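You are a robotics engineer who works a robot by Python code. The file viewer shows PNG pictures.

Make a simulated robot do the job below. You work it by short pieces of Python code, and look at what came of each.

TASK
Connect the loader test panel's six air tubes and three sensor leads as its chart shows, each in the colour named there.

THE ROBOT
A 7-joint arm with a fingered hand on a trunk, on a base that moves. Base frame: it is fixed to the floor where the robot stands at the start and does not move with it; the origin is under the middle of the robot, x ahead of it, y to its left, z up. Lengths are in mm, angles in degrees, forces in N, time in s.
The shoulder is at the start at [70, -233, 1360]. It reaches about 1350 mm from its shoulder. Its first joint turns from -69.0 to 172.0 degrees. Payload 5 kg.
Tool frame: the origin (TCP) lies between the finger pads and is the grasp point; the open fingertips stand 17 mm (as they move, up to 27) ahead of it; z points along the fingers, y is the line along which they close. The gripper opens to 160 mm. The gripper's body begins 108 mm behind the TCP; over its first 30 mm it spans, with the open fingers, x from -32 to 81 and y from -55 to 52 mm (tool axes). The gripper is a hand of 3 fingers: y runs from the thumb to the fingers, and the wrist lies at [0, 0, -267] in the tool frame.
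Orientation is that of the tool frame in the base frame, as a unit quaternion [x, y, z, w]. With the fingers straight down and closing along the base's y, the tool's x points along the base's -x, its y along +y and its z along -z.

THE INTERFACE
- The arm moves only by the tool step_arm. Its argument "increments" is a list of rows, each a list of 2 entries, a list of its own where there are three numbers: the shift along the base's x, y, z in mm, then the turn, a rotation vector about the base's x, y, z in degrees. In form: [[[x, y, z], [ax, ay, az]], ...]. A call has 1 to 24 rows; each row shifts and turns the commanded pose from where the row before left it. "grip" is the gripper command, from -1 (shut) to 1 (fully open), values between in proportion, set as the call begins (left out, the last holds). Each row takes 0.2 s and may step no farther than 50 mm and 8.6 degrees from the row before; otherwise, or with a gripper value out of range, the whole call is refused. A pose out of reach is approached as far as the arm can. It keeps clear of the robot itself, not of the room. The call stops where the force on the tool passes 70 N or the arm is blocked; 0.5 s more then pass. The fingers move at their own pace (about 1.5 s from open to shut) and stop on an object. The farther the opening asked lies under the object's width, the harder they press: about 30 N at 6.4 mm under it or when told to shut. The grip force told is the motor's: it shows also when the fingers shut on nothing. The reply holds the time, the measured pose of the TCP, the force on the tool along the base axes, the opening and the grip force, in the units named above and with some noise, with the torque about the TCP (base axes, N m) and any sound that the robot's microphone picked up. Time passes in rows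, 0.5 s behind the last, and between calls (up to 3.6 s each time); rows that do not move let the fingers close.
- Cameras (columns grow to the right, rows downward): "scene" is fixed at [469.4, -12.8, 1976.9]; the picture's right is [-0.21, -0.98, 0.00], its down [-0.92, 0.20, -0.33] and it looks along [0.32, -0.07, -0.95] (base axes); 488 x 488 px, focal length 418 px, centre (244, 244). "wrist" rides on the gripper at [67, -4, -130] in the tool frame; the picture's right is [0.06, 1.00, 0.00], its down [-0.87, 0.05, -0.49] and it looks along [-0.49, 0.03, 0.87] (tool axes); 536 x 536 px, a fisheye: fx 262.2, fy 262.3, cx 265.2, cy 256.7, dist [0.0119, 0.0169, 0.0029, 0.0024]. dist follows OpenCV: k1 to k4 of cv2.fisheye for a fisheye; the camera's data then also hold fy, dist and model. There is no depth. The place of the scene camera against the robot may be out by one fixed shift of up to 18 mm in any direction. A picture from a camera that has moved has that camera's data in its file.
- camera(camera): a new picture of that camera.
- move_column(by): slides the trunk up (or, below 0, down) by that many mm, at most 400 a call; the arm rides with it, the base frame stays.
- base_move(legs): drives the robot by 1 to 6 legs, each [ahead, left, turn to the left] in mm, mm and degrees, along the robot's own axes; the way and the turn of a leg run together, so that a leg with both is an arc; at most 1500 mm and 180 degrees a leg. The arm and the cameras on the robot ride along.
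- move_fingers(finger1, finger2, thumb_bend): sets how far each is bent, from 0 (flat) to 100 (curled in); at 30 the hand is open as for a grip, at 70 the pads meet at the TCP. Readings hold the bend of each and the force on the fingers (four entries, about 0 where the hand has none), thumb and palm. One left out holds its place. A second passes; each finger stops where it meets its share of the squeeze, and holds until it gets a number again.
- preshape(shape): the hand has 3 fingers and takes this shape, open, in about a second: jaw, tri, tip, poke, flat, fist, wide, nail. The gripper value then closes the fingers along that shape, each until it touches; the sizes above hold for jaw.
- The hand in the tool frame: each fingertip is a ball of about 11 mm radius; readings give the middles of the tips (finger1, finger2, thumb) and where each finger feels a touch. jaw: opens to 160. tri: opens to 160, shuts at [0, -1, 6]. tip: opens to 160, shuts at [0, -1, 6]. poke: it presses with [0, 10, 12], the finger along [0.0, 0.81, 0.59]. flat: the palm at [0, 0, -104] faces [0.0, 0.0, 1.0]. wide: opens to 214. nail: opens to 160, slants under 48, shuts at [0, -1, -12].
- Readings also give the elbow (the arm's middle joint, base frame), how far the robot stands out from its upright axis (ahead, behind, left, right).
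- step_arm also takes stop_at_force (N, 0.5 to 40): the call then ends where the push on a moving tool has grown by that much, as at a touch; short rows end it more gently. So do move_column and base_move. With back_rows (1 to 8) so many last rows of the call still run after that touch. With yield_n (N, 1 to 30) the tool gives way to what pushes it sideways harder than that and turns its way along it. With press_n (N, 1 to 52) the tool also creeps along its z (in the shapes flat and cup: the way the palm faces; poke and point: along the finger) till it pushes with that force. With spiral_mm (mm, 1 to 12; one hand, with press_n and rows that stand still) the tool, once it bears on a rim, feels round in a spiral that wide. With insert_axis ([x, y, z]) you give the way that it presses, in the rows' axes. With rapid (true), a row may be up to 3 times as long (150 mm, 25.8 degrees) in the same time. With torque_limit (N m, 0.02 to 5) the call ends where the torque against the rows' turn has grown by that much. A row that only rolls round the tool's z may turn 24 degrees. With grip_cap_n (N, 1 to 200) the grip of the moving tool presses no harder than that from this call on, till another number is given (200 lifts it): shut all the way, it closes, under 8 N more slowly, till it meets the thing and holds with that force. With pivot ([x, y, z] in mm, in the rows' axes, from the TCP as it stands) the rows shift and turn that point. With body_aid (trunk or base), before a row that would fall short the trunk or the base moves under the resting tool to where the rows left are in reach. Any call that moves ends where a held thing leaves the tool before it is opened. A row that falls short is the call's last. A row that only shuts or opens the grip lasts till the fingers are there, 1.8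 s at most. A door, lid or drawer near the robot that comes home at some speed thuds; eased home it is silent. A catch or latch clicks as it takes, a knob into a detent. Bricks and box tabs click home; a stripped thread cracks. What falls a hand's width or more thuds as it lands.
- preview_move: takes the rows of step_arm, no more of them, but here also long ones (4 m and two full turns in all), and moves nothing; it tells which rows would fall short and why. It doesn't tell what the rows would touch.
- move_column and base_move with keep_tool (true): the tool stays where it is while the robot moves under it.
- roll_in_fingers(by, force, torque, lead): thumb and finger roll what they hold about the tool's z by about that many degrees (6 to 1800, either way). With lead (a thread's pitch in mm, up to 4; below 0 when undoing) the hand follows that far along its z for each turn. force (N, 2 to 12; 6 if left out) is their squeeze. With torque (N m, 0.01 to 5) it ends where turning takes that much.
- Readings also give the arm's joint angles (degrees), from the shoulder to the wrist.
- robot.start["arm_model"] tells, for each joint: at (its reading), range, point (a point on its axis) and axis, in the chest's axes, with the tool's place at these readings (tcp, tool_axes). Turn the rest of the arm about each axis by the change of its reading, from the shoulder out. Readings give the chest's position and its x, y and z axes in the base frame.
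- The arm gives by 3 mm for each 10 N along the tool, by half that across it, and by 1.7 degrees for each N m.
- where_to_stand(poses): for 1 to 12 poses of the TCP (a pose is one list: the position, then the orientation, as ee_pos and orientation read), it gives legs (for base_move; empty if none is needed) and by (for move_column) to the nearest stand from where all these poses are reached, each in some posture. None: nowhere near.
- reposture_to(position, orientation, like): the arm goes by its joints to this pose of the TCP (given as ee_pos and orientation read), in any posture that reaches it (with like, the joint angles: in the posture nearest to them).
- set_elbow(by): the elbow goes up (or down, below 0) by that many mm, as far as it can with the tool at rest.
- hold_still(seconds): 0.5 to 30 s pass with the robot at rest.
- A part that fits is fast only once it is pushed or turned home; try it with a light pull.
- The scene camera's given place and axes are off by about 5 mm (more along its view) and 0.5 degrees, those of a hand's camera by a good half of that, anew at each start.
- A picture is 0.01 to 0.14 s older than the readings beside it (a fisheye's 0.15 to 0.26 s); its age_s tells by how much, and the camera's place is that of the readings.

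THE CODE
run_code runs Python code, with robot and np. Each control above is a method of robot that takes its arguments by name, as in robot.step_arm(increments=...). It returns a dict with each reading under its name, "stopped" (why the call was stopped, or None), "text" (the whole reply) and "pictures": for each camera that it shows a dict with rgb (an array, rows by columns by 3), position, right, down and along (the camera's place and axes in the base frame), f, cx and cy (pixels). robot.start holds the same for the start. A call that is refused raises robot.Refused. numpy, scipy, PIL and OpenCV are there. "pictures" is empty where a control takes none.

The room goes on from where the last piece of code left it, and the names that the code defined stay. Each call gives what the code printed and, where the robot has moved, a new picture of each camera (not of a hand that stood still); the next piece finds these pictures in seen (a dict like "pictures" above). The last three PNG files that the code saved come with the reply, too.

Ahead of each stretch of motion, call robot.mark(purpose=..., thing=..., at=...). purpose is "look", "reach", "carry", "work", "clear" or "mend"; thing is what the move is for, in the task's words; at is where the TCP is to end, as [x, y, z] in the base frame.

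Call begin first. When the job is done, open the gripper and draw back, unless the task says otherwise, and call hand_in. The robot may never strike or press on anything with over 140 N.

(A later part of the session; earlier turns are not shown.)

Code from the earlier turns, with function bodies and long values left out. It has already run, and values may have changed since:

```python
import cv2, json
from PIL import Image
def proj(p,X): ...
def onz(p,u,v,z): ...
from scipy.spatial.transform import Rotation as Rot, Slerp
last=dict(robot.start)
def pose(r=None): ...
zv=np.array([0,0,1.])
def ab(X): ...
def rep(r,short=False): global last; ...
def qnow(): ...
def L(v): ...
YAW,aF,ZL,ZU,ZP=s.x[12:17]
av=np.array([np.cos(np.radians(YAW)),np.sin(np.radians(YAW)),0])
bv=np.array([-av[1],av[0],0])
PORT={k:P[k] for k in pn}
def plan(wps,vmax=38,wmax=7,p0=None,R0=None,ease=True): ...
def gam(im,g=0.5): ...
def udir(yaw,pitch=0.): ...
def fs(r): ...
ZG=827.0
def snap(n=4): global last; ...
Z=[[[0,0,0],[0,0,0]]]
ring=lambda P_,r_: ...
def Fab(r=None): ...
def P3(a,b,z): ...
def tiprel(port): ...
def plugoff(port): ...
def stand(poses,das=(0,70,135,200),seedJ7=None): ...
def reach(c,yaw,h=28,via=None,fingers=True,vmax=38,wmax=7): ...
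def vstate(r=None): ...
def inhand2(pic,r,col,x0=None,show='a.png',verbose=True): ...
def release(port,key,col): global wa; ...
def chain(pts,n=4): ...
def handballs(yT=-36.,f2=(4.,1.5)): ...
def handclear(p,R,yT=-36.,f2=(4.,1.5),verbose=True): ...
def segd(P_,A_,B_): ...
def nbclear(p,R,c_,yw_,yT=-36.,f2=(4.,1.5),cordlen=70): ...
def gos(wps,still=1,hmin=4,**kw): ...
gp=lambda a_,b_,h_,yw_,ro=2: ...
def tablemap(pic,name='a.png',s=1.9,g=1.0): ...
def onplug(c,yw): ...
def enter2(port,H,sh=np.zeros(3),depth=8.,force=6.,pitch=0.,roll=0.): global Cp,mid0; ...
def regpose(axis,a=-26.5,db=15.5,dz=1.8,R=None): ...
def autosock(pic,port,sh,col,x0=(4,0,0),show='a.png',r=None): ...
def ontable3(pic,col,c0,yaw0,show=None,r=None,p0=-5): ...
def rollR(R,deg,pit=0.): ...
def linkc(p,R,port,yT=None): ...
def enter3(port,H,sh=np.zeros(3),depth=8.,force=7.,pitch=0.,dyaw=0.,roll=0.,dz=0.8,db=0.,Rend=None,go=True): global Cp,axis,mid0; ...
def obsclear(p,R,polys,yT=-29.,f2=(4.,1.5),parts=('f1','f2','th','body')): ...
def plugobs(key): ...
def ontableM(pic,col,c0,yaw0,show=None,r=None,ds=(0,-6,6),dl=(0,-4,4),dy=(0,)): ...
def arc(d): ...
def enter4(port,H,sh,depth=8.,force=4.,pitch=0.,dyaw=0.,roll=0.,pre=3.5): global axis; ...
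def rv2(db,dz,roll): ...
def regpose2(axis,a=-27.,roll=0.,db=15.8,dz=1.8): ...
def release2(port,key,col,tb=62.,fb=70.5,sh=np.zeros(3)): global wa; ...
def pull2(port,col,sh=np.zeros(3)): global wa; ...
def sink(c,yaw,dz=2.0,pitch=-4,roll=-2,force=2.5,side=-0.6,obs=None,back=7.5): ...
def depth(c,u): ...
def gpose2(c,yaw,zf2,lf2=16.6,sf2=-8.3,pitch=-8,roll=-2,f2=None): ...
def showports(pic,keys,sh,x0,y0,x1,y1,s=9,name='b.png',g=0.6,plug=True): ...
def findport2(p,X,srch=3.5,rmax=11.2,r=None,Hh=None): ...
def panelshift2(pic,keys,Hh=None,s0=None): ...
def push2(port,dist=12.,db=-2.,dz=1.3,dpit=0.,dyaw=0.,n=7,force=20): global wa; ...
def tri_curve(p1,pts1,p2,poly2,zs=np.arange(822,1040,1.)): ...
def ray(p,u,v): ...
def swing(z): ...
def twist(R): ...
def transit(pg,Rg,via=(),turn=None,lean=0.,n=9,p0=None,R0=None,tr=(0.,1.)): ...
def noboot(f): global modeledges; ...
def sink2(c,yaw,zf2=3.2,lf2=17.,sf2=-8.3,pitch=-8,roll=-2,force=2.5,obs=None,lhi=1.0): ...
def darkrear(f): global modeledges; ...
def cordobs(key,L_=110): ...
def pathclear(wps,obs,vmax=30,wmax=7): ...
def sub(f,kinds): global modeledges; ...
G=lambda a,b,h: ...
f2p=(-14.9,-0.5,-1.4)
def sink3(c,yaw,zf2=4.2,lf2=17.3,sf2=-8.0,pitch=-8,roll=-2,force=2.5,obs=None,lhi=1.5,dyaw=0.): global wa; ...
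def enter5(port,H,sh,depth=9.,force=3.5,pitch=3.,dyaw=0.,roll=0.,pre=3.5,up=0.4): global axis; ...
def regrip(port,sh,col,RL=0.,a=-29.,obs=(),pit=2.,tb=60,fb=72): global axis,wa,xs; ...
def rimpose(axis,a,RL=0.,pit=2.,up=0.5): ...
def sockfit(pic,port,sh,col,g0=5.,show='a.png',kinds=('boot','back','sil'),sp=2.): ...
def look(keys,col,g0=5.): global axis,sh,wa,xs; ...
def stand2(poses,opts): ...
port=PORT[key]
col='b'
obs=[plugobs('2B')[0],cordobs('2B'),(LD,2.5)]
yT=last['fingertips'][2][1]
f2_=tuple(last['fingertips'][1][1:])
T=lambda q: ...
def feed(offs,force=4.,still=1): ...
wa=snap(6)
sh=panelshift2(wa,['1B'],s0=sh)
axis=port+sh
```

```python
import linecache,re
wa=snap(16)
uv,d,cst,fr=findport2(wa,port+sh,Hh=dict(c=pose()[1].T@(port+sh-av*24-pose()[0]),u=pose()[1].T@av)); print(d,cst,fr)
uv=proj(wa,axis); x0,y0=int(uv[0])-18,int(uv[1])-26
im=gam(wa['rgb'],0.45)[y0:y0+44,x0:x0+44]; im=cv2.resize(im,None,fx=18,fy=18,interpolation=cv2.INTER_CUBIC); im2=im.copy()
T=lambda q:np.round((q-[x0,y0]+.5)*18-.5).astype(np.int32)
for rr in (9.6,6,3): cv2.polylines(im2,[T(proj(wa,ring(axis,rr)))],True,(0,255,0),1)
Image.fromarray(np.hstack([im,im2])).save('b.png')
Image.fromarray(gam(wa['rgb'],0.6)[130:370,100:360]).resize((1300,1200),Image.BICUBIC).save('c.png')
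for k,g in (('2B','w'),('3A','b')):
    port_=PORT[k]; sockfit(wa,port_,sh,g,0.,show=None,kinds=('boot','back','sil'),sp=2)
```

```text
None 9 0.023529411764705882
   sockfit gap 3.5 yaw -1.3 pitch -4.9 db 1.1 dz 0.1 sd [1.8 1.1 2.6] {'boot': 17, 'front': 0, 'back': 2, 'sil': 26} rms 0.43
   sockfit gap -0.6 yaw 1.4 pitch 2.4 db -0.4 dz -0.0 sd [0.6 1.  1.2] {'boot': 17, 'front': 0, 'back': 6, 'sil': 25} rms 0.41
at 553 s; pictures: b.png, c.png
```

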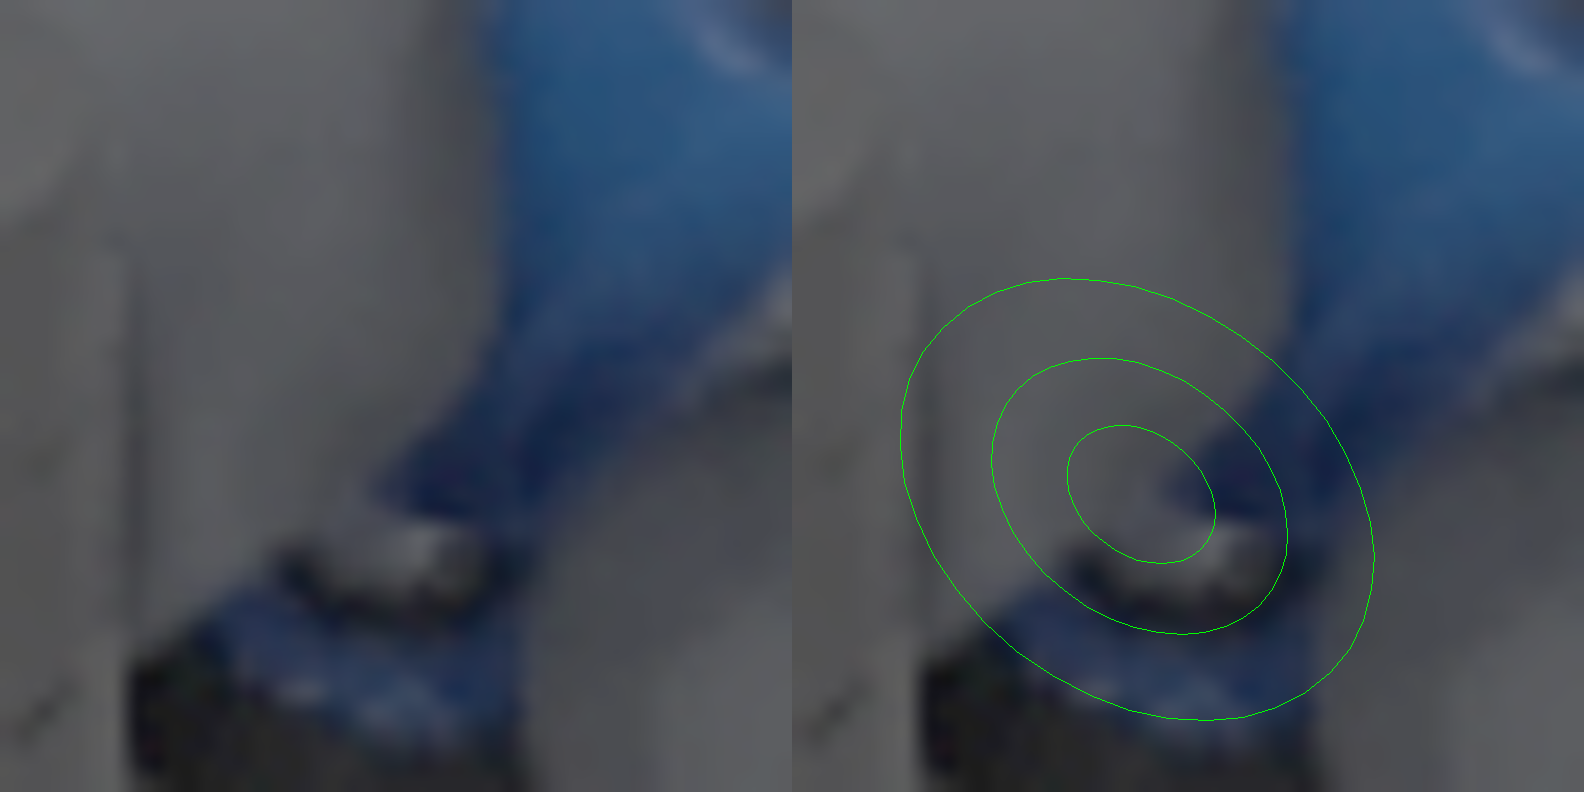

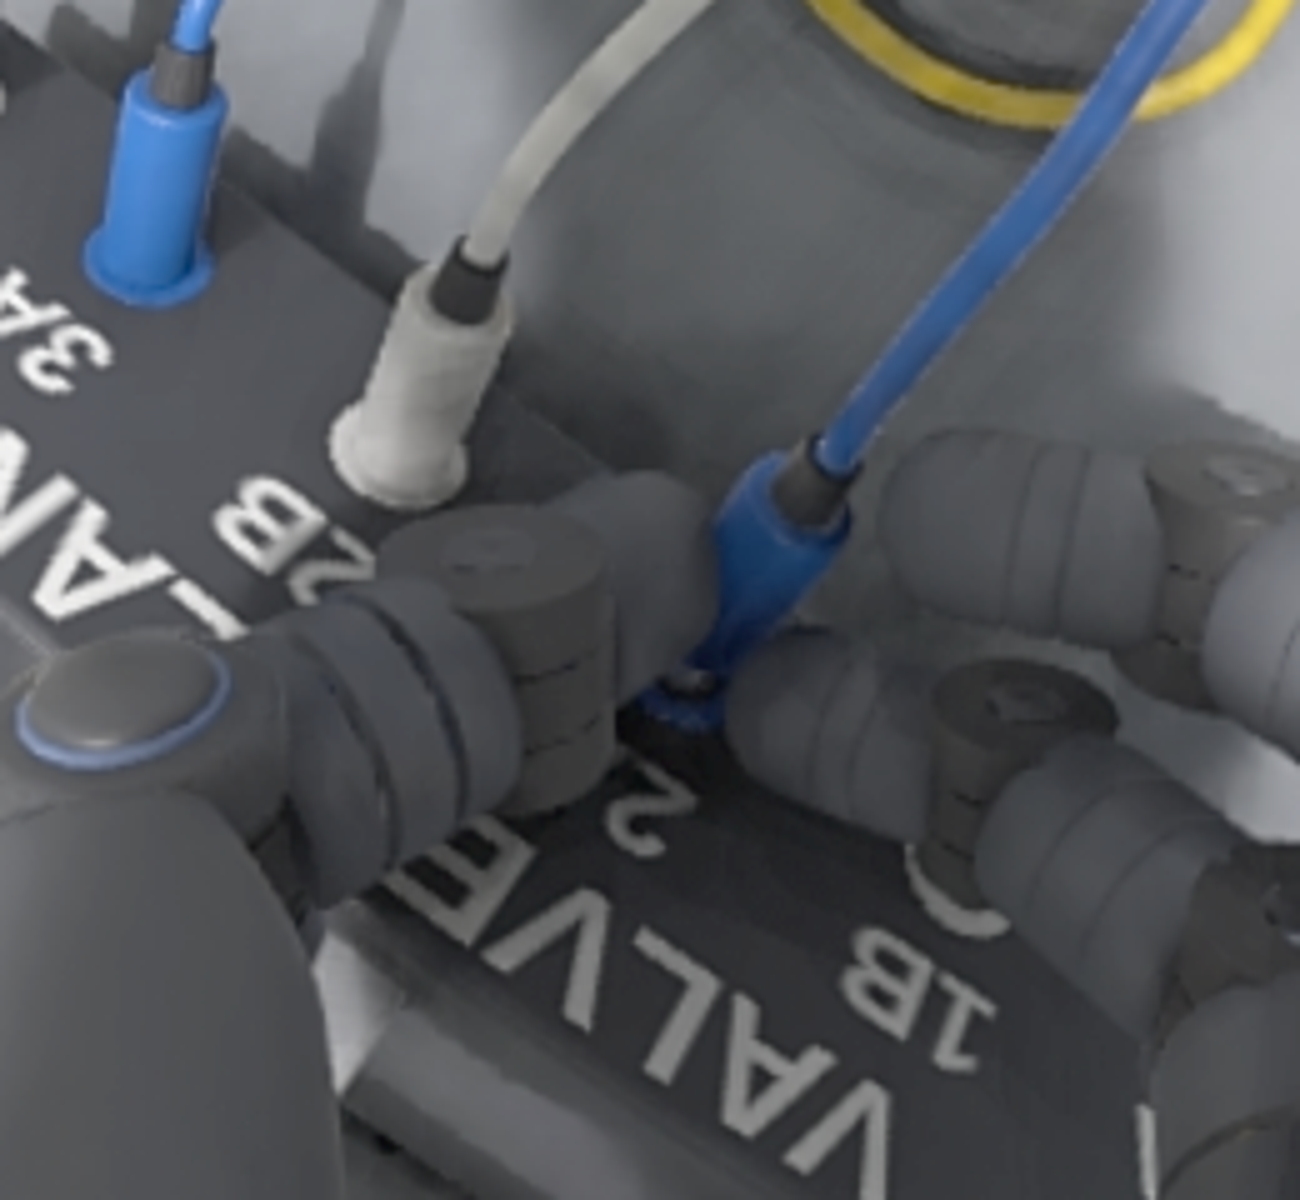

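```python
r=feed([(-0.8,0,-1.6,0),(-1.0,-0.3,-3.2,0),(0.0,-0.5,-4.2,0),(1.5,-0.5,-4.5,0),(3.0,-0.5,-4.5,0),(4.2,-0.5,-4.3,0)],still=2)
wa=snap(8); sh=np.array(av*0.2+bv*1.5-zv*0.7); axis=port+sh; tiprel(axis); plugoff(axis)
xs=autosock(wa,port,sh,col,x0=(8,0,3),show='a.png')
```

```text
hand clear {'f1': 37.0, 'f2': 0.6, 'th': -1.9, 'body': 17.5}
   link 4.0
ee_pos [957.1, -11.3, 876.2] | contact_force [-2.7, 1.9, 0.4] | moment [0.04, 0.02, 0.01] | opening 27.5 | grip_force 4.6 | joint angles [41.6, 19.1, -15.0, 51.8, -18.8, -79.7, -68.7] | elbow [398.6, -141.0, 1166.4]  
     ['mean force: [-2.7, 0.42, -0.25]', 'touch: [-, [-8.6, -3.7, 10.3], [-1.5, -15.4, 5.4]]', "joints allow a turn about the tool's z of: [360.0, -210.0]"]
   tips [[14.8, 16.5, -9.2], [-15.8, 1.7, 0.0], [-0.5, -20.9, 5.2]] [71.0, 75.0, 65.0] ff [0.1, 4.4, 0.0, 0.0, 3.9, 0.0] dist 27.8
   F mean a,b,z [-2.7  0.  -0.2] now [-2.9  1.5  0.4]
   dist 27.8  f2 touch offset [ 7.2 -5.4 10.3] 13.7  thumb offset [-1.   5.5  0.2]
    f2 [-14.   15.7   5.3] th [-15.3 -12.1   5.5] touch-f2 [-14.3   5.4  -3.7] touch-th [-16.8  -7.    3.6]
   touch mid rel. axis [-15.5  -0.8  -0. ]
   socket fit gap 8.5 yaw 3.8 pitch 8.8 db 0.0 dz 0.1 sd [0.5 0.5 1.3] {'boot': 17, 'front': 0, 'back': 5, 'sil': 13} rms 0.15
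at 555 s; pictures: scene, wrist, a.png
```

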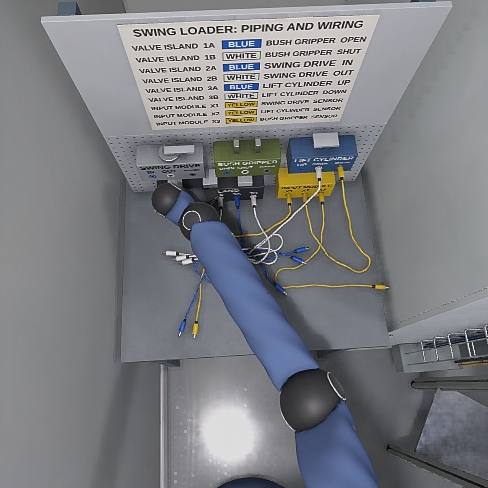

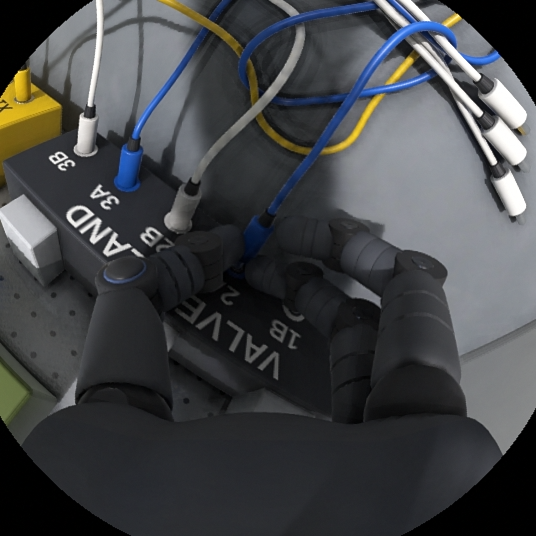

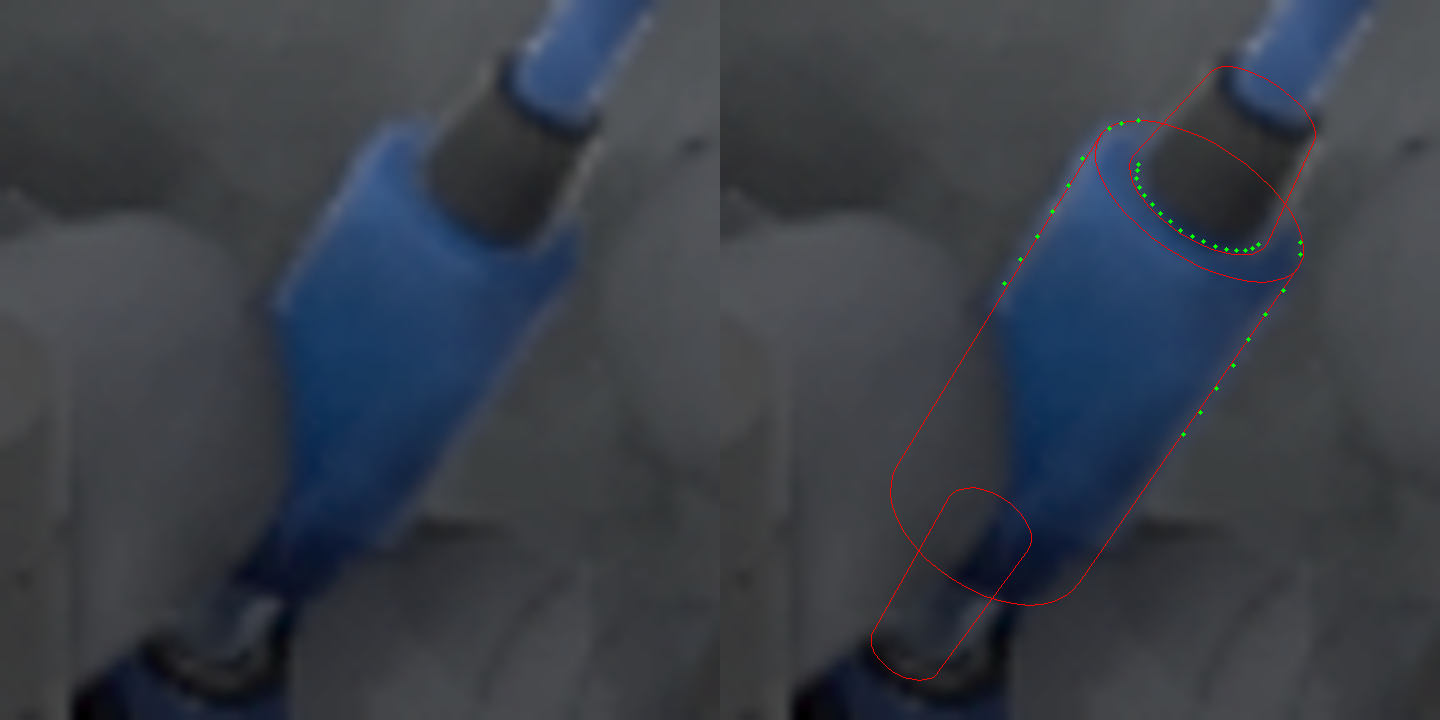

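```python
robot.mark(purpose='mend',thing='grip on the blue plug at 2A',at=L(pose()[0]-av*16-zv*6))
r=feed([(-0.6,0.5,-1.2,0),(-1.2,1.0,-2.4,0),(-1.4,1.2,-3.4,0)],still=4,force=5)
wa=snap(8); axis=port+sh; tiprel(axis); plugoff(axis)
xs=autosock(wa,port,sh,col,x0=(9,1,15),show='a.png')
```

```text
hand clear {'f1': 40.3, 'f2': 4.3, 'th': 1.5, 'body': 20.8}
   link 7.3
ee_pos [957.2, -10.0, 872.6] | contact_force [0.8, -2.4, 0.3] | moment [0.01, 0.01, -0.01] | opening 29.7 | grip_force 3.3 | joint angles [41.7, 19.0, -15.4, 51.3, -18.6, -79.3, -68.6] | elbow [396.1, -140.7, 1165.3] | STOP stopped in row 7: the held thing left the tool; the commanded pose is now the measured one
     ['mean force: [-1.84, -0.29, 1.54]', 'touch: [-, [-10.9, -4.1, 5.0], [-3.7, -15.4, 7.5]]', "joints allow a turn about the tool's z of: [360.0, -210.0]", 'stopped in row 7: the held thing left the tool; the commanded pose is now the measured one']
   tips [[14.8, 16.5, -9.2], [-15.8, 1.7, -0.9], [-0.1, -23.3, 6.5]] [71.0, 74.0, 66.0] ff [0.2, 2.6, 0.1, 0.0, 4.5, 0.0] dist 30.4
   F mean a,b,z [-1.8 -0.6  1.5] now [ 1.1 -2.3  0.3]
   dist 30.4  f2 touch offset [ 4.9 -5.8  5.9] 9.6  thumb offset [-3.6  7.9  1. ]
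    f2 [-13.6  15.5   1.6] th [-13.5 -15.    0.4] touch-f2 [-13.2   6.9  -2.8] touch-th [-13.5  -6.7  -2.5]
   touch mid rel. axis [-13.4   0.1  -2.7]
   socket fit gap 10.2 yaw 0.5 pitch 13.3 db -0.5 dz -0.0 sd [0.7 0.7 1.7] {'boot': 17, 'front': 0, 'back': 3, 'sil': 9} rms 0.21
at 557 s; pictures: scene, wrist, a.png
```

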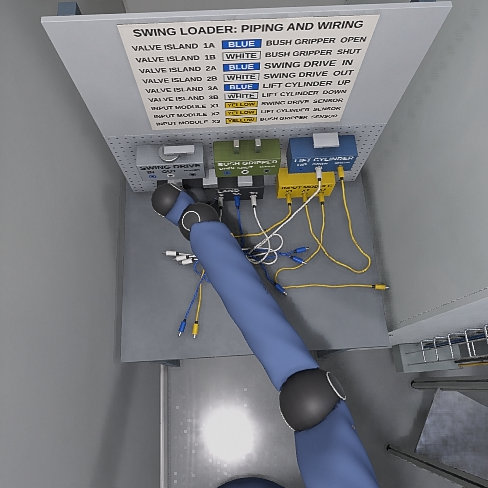

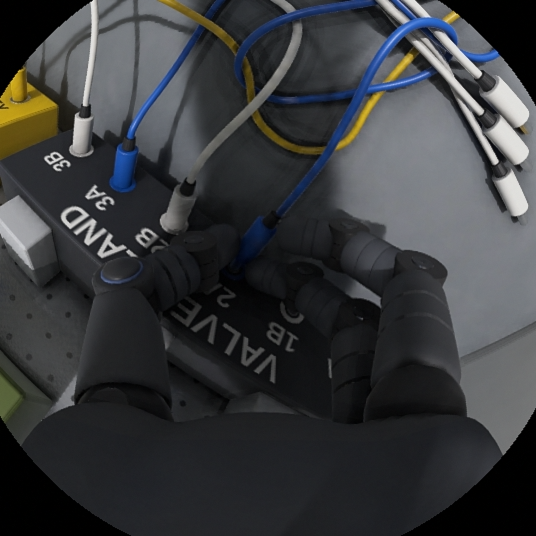

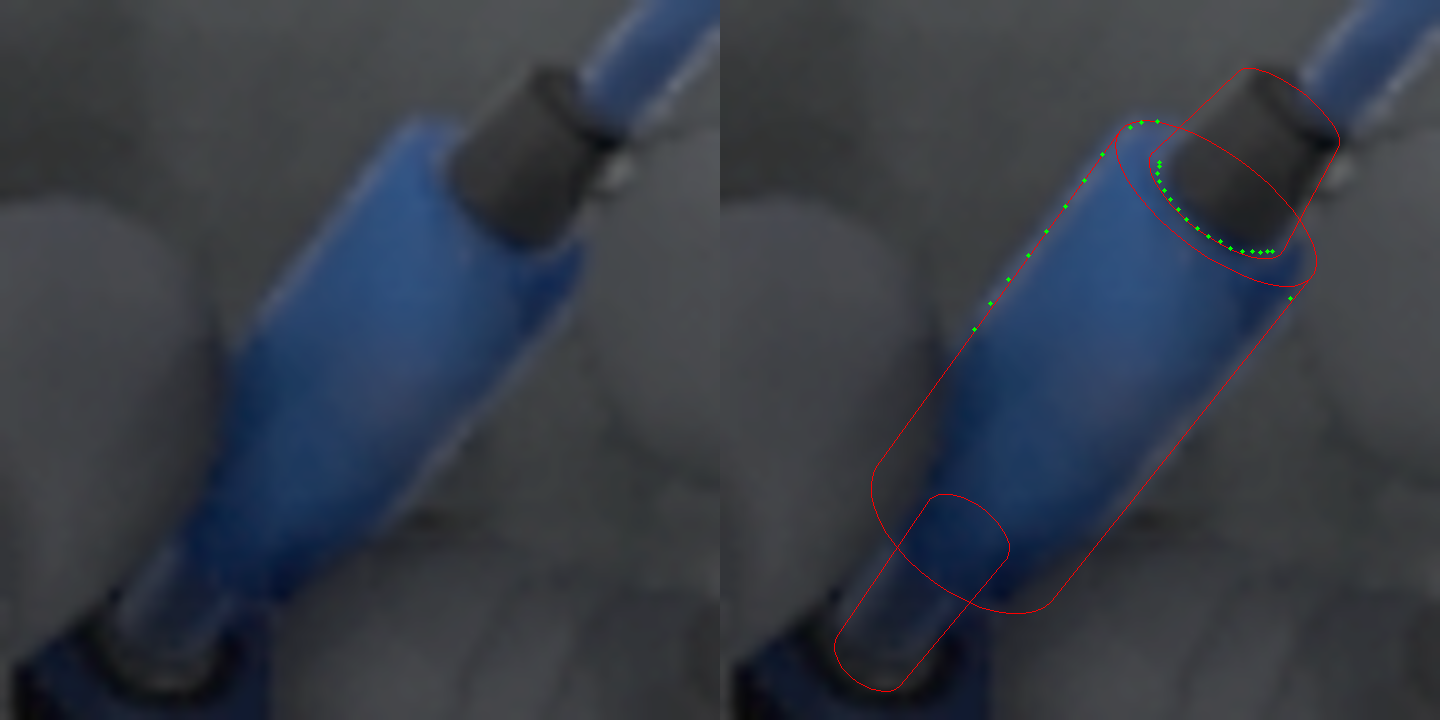

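```python
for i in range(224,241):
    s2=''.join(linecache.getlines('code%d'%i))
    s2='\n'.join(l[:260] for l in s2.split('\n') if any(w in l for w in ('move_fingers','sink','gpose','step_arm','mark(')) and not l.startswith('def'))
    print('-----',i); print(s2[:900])
print('=========== y6')
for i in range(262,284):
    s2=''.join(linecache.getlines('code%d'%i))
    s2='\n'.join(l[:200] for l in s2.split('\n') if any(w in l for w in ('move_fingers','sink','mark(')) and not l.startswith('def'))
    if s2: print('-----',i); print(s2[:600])
```

```text
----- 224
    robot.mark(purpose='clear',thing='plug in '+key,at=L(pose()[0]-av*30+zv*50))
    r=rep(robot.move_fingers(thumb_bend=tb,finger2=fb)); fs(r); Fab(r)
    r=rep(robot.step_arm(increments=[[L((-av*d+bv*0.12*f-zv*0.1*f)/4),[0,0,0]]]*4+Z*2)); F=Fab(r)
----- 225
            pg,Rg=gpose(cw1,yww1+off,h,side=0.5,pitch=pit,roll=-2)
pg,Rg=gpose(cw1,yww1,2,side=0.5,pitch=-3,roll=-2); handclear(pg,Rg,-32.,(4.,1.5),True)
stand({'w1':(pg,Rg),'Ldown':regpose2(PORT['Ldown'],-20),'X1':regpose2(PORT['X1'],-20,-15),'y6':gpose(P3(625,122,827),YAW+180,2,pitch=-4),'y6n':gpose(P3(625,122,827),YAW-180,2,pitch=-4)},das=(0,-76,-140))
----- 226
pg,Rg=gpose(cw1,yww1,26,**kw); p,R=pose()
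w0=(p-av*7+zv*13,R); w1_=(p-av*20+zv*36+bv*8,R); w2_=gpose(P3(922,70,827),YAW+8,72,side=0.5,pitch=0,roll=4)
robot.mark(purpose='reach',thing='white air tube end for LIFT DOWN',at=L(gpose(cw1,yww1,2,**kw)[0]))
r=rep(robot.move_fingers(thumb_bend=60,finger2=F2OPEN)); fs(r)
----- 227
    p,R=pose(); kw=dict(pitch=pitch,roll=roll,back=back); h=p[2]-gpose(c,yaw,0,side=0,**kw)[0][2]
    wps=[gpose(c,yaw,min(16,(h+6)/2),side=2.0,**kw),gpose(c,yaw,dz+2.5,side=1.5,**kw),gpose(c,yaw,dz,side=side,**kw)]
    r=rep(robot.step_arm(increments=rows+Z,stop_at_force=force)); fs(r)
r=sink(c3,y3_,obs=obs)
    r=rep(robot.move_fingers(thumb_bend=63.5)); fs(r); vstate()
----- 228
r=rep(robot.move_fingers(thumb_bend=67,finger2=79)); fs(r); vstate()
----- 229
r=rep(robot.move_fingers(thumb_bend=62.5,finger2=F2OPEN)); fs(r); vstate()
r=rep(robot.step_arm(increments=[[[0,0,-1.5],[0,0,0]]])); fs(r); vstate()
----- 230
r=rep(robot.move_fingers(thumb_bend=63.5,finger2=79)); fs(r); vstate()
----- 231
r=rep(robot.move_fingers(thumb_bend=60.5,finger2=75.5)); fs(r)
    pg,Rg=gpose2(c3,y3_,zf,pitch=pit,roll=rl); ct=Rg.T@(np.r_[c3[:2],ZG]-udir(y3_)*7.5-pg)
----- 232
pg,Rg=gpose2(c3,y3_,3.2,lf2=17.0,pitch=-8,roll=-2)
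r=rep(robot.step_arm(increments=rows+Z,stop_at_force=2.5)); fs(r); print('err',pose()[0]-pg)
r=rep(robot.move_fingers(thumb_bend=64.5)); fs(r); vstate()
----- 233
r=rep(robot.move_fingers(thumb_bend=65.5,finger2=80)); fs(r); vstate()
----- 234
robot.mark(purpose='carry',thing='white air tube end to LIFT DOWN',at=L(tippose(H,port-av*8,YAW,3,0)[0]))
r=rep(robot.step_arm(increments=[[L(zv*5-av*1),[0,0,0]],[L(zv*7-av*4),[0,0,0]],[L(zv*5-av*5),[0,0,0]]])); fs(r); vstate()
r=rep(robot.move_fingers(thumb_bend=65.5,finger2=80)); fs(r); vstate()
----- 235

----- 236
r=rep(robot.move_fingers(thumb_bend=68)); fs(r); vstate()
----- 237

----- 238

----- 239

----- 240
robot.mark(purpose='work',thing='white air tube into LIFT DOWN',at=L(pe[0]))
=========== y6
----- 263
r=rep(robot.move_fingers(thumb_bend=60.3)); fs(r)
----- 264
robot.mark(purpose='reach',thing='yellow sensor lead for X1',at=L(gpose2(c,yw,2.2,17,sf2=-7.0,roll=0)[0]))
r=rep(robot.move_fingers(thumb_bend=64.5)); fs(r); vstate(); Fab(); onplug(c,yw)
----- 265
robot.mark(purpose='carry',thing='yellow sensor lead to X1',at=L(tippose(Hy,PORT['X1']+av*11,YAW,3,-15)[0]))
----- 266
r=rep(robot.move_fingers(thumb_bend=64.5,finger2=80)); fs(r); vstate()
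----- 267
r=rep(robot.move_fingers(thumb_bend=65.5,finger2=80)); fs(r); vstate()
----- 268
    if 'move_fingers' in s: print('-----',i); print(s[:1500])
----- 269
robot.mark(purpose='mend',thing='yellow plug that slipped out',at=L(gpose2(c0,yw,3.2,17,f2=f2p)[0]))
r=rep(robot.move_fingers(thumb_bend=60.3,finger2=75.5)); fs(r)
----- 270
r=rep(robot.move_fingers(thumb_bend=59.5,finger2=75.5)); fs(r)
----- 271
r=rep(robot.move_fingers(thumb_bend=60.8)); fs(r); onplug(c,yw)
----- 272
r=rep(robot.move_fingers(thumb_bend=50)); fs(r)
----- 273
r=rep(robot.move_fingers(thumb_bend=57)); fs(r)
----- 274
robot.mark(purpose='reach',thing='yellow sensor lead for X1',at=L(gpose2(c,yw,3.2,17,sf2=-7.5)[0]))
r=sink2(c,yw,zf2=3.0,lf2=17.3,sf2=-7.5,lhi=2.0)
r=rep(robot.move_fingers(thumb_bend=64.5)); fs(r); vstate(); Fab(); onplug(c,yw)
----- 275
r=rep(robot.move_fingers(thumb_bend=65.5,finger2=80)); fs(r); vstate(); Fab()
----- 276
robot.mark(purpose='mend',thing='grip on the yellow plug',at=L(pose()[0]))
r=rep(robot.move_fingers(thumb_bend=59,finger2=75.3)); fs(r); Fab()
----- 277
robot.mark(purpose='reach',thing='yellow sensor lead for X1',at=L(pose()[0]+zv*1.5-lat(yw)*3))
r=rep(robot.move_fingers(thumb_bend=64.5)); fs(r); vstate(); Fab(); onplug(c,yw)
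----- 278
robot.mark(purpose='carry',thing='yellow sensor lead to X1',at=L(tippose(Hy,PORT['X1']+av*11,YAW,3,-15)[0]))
at 557 s; pictures: none, as the robot has not moved
```

```python
p,R=pose(); yl=YAW+6; cl=P3(922,160,ZG); f2n=np.array(last['fingertips'][1])
kw=dict(sf2=10.,pitch=-8,roll=-2,f2=f2n)
wl=gpose2(cl,yl,5.5,15.5,**kw); w2_=gpose2(cl-udir(yl)*16,yl,28,15.5,**kw)
w1_=(p-av*9+zv*1.0,R); Rm=Slerp([0,1],Rot.from_matrix([R,w2_[1]]))(0.5).as_matrix(); w15=(p-av*32+bv*16-zv*3,Rm)
wps=[w1_,w15,w2_,wl]
X,Q=pathclear(wps,obs,vmax=12,wmax=3)
print([round(handclear(x_,q.as_matrix(),yT,f2_,False),1) for x_,q in zip(X,Q)])
pk=gpose2(cl,yl,4.2,17.3,-8,-8,-2,f2p); print('repick',obsclear(*pk,obs,-37.8,f2p[1:]),handclear(*pk,-37.8,f2p[1:]), 'open at lay',obsclear(*wl,obs,-37.8,f2p[1:]),handclear(*wl,-37.8,f2p[1:]))
```

```text
obs min [ 15.4  23.  155.5] at [1 2 3] box -1.2 rows 10
sim end q [ 46.  15. -15.  40. -22. -79. -74.] min margin 31 min clear 45 rows 10
[-1.0, 4.5, 12.3, 18.7, 23.8, 28.2, 31.0, 29.9, 25.0, 18.5, 14.7]
   hand clear {'f1': 87.7, 'f2': 54.2, 'th': 28.4, 'body': 49.3}
   hand clear {'f1': 69.1, 'f2': 35.7, 'th': 9.9, 'body': 30.8}
repick [34.1, 36.0, 152.2] 28.4 open at lay [29.4, 34.9, 163.3] 9.9
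at 557 s; pictures: none, as the robot has not moved
```

```python
robot.mark(purpose='mend',thing='blue plug laid down to grip it anew',at=L(wl[0]))
rows1,X,Q=plan([w1_],vmax=3.5,wmax=3,ease=False)
rows2,X,Q=plan(wps[1:],vmax=9,wmax=3,p0=w1_[0],R0=w1_[1],ease=True)
rows=rows1+rows2+Z; print(len(rows))
t=robot.preview_move(increments=rows)['text']; assert t.startswith('every row'),t
r=rep(robot.step_arm(increments=rows,stop_at_force=4)); fs(r); Fab(r); vstate()
wa=snap(4); Image.fromarray(gam(wa['rgb'],0.7)[130:370,100:360]).resize((1040,960),Image.BICUBIC).save('c.png')
```

```text
16
ee_pos [931.5, 30.8, 832.6] | contact_force [0.9, 0.4, 0.1] | moment [-0.02, -0.01, 0.03] | opening 32.5 | grip_force 5.1 | joint angles [45.4, 15.2, -15.2, 41.5, -22.6, -80.2, -73.1] | elbow [411.1, -95.1, 1183.7]  
     ['touch: [-, [-9.2, -5.6, 8.9], [-3.2, -17.8, 8.0]]', "joints allow a turn about the tool's z of: [340.0, -150.0]"]
   tips [[15.0, 16.0, -9.1], [-15.0, -0.4, -1.3], [0.0, -25.4, 6.2]] [72.0, 75.0, 65.0] ff [0.1, 4.9, 0.0, 0.0, 5.0, 0.0] dist 30.1
   F mean a,b,z [0.8 0.5 0.1] now [0.8 0.5 0.1]
   dist 30.1  f2 touch offset [ 5.8 -5.2 10.2] 12.8  thumb offset [-3.2  7.6  1.8]
at 562 s; pictures: scene, wrist, c.png
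```

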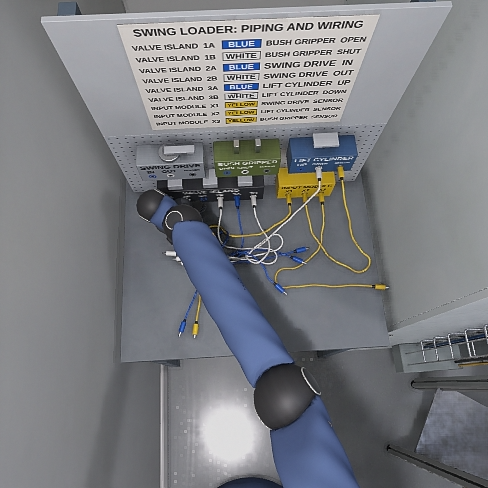

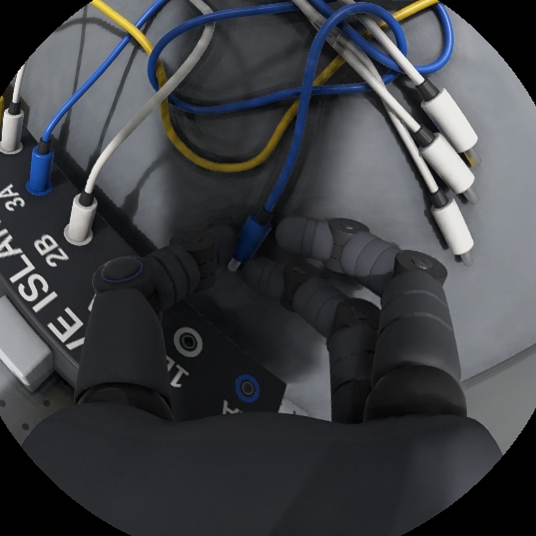

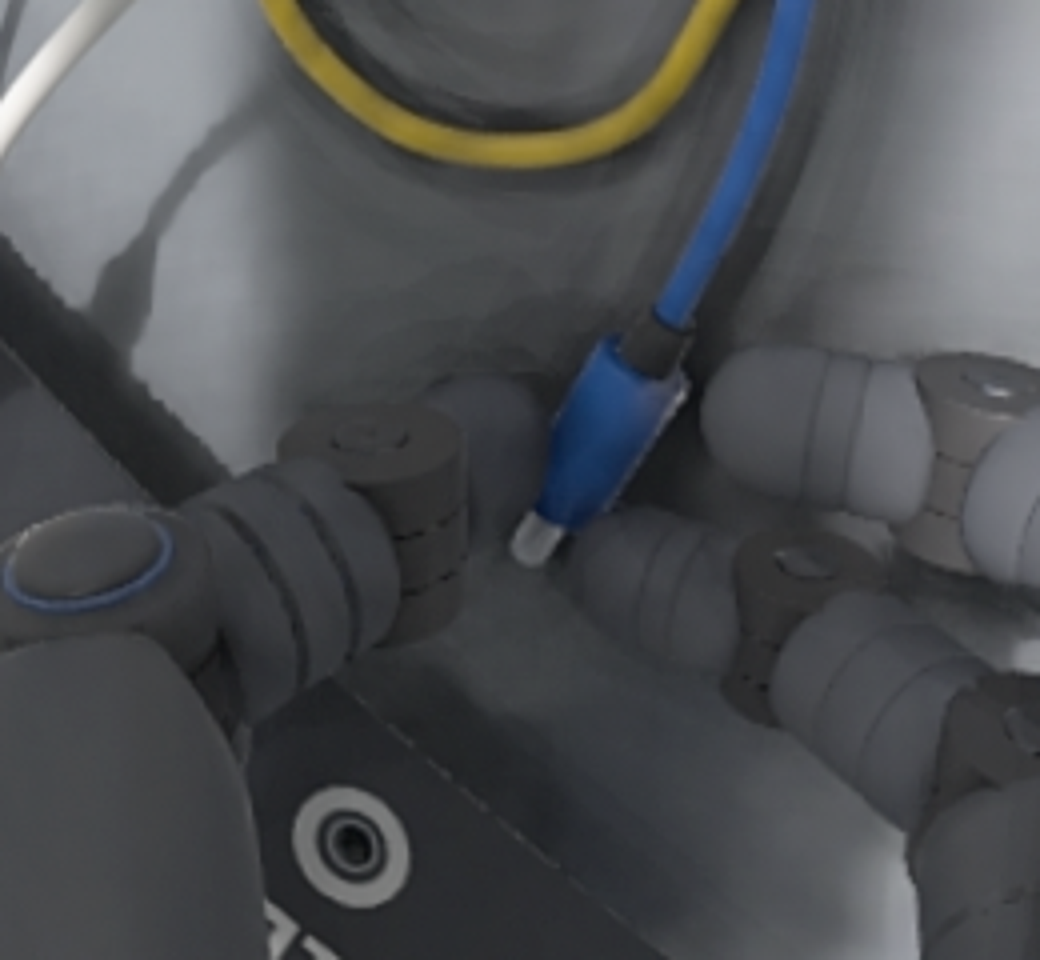

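```python
r=rep(robot.move_fingers(thumb_bend=57.5,finger2=75.5)); fs(r); Fab(r)
wa=snap(6)
c,yw=ontableM(wa,'b',cl,yl,'a.png',r=last,dy=(0,10,-10)); onplug(c,yw)
for k in ('1B','1A'):
    uv,d,cst,fr=findport2(wa,PORT[k]); print(k,d,cst,fr, 'ray',np.round([(PORT[k]-wa['position'])@av,(PORT[k]-wa['position'])@bv,(PORT[k]-wa['position'])[2]]))
uv=proj(wa,PORT['1B']); x0,y0=int(uv[0])-22,int(uv[1])-22
im=gam(wa['rgb'],0.55)[y0:y0+44,x0:x0+44]; im=cv2.resize(im,None,fx=18,fy=18,interpolation=cv2.INTER_CUBIC); im2=im.copy()
T=lambda q:np.round((q-[x0,y0]+.5)*18-.5).astype(np.int32)
uv,d,cst,fr=findport2(wa,PORT['1B'])
for rr in (9.6,6,4.8,3.3): cv2.polylines(im2,[T(proj(wa,ring(PORT['1B']+bv*d[0]+zv*d[1],rr)))],True,(0,255,0),1)
Image.fromarray(np.hstack([im,im2])).save('b.png')
```

```text
ee_pos [933.4, 31.1, 832.2] | contact_force [0.3, 0.1, 0.2] | moment [0.03, 0.01, -0.01] | opening 45.2 | grip_force 0.0 | joint angles [45.5, 15.2, -15.2, 41.3, -22.5, -80.1, -73.1] | elbow [415.3, -96.8, 1188.2]  
     ['mean force: [0.07, -0.1, 0.13]']
   tips [[15.0, 16.0, -9.1], [-14.7, 0.3, -1.5], [-0.1, -39.3, 5.2]] [72.0, 75.0, 56.0] ff [0.0, 0.0, 0.1, 0.0, 0.0, 0.0] dist 42.7
   F mean a,b,z [ 0.1 -0.1  0.1] now [0.3 0.1 0.2]
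ontableM a,b 1110.5 -70.0 heading 6.0 pitch -1.0 {'boot': 0, 'front': 0, 'back': 0, 'sil': 0} rms 9.00
   f2 s,l,z [-155.1  262.9    7.6]  th [-147.   221.3   12.8]  hand yaw off -0.1
1B [-0.64  0.16] 0.024619714574646658 1.0 ray [137.  21. -84.]
1A [-0.34  0.12] 0.04857187820754028 1.0 ray [137.  69. -84.]
at 563 s; pictures: scene, wrist, a.png, b.png
```

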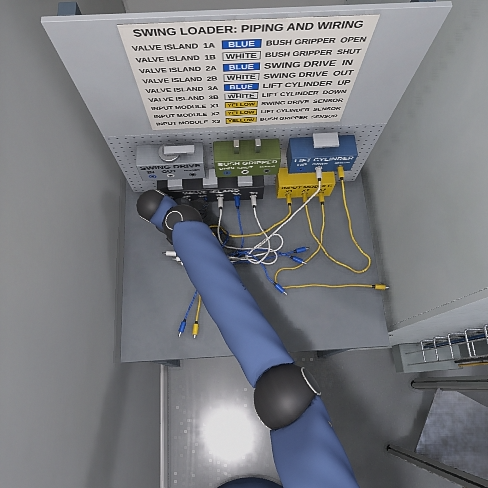

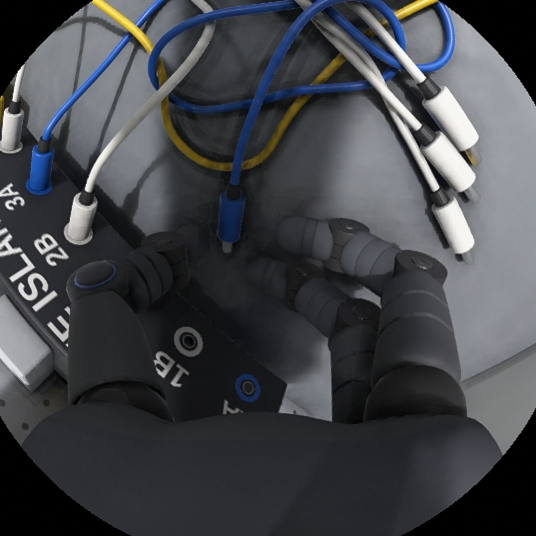

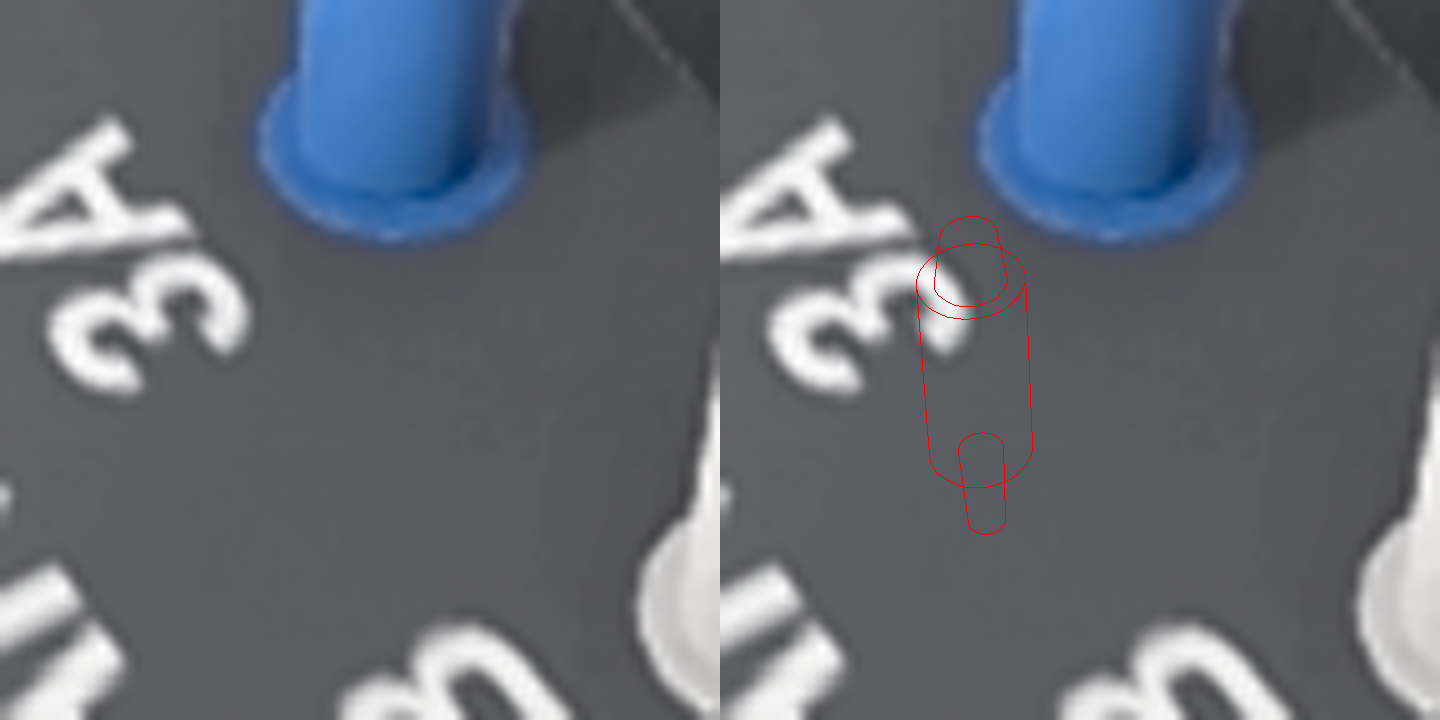

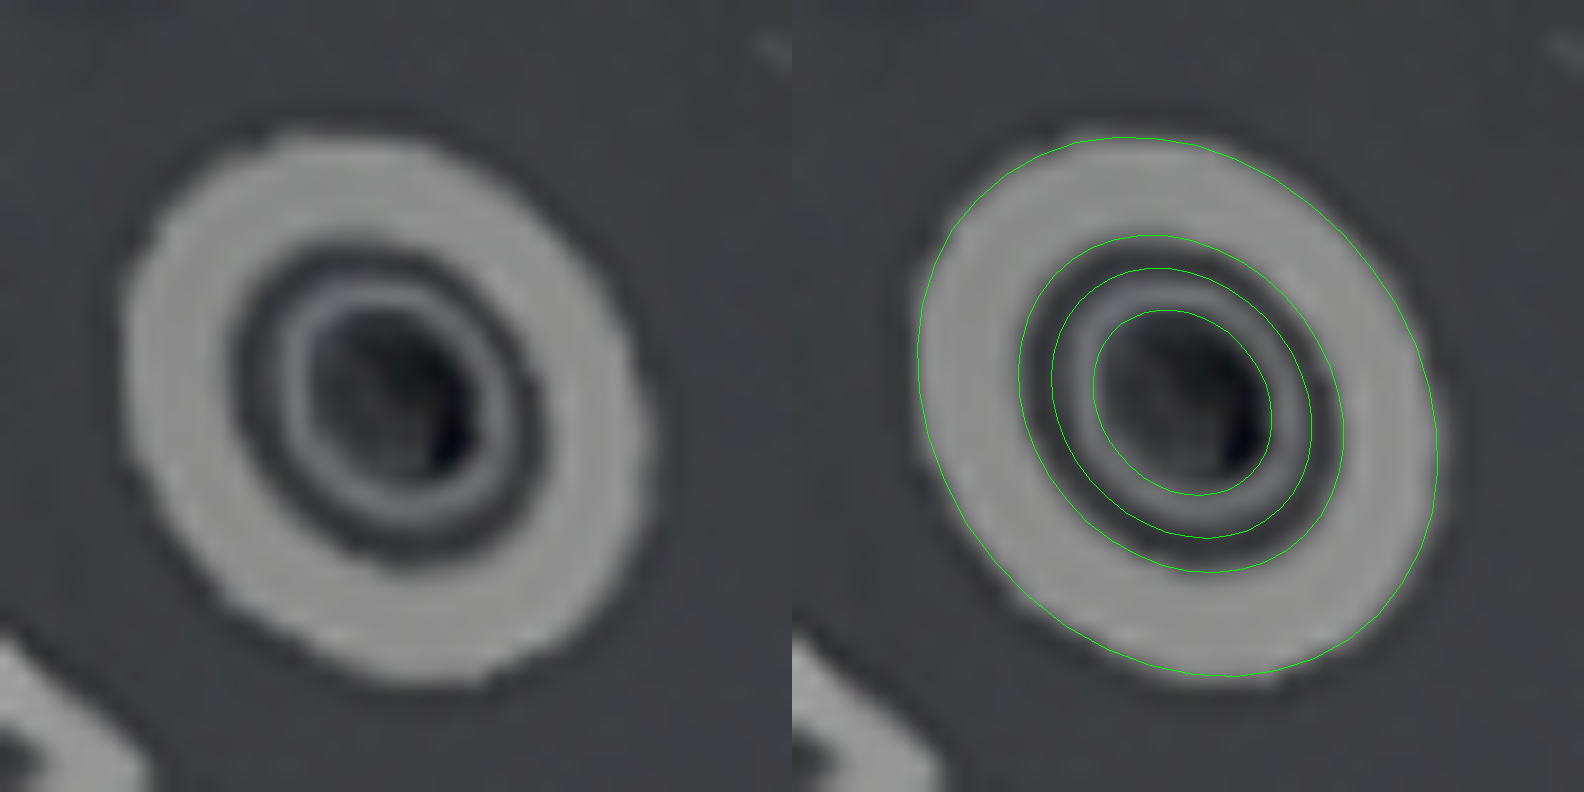

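```python
X_=onz(wa,232,215,ZG); X2_=onz(wa,227,250,ZG); y0_=np.degrees(np.arctan2(*(X2_-X_)[[1,0]])); print(ab(X_),y0_-YAW)
c,yw=ontableM(wa,'b',X_,y0_,'a.png',r=last,dy=(0,8,-8)); onplug(c,yw)
for dy in (0,-10,-20,-30):
    pk=gpose2(c,yw+dy,4.2,17.3,-8,-8,-2,f2p); print(dy,obsclear(*pk,obs,-37.8,f2p[1:]),handclear(*pk,-37.8,f2p[1:]))
tablemap(wa,'b.png',g=0.7)
```

```text
(np.float64(918.4811182936066), np.float64(139.4366621975705)) 29.267772366829178
ontableM a,b 918.2 139.3 heading 26.7 pitch -10.2 {'boot': 17, 'front': 17, 'back': 5, 'sil': 26} rms 0.18
   f2 s,l,z [25.6 27.4  7.6]  th [ 18.4 -14.4  12.8]  hand yaw off -20.8
   hand clear {'f1': 93.0, 'f2': 62.9, 'th': 20.0, 'body': 57.9}
0 [17.7, 20.2, 125.4] 20.0
   hand clear {'f1': 93.0, 'f2': 60.7, 'th': 25.6, 'body': 55.9}
-10 [17.4, 18.0, 132.8] 25.6
   hand clear {'f1': 91.7, 'f2': 58.1, 'th': 31.7, 'body': 53.3}
-20 [18.9, 16.8, 134.6] 31.7
   hand clear {'f1': 89.0, 'f2': 55.2, 'th': 38.1, 'body': 44.6}
-30 [22.1, 16.6, 131.7] 38.1
at 563 s; pictures: a.png, b.png
```

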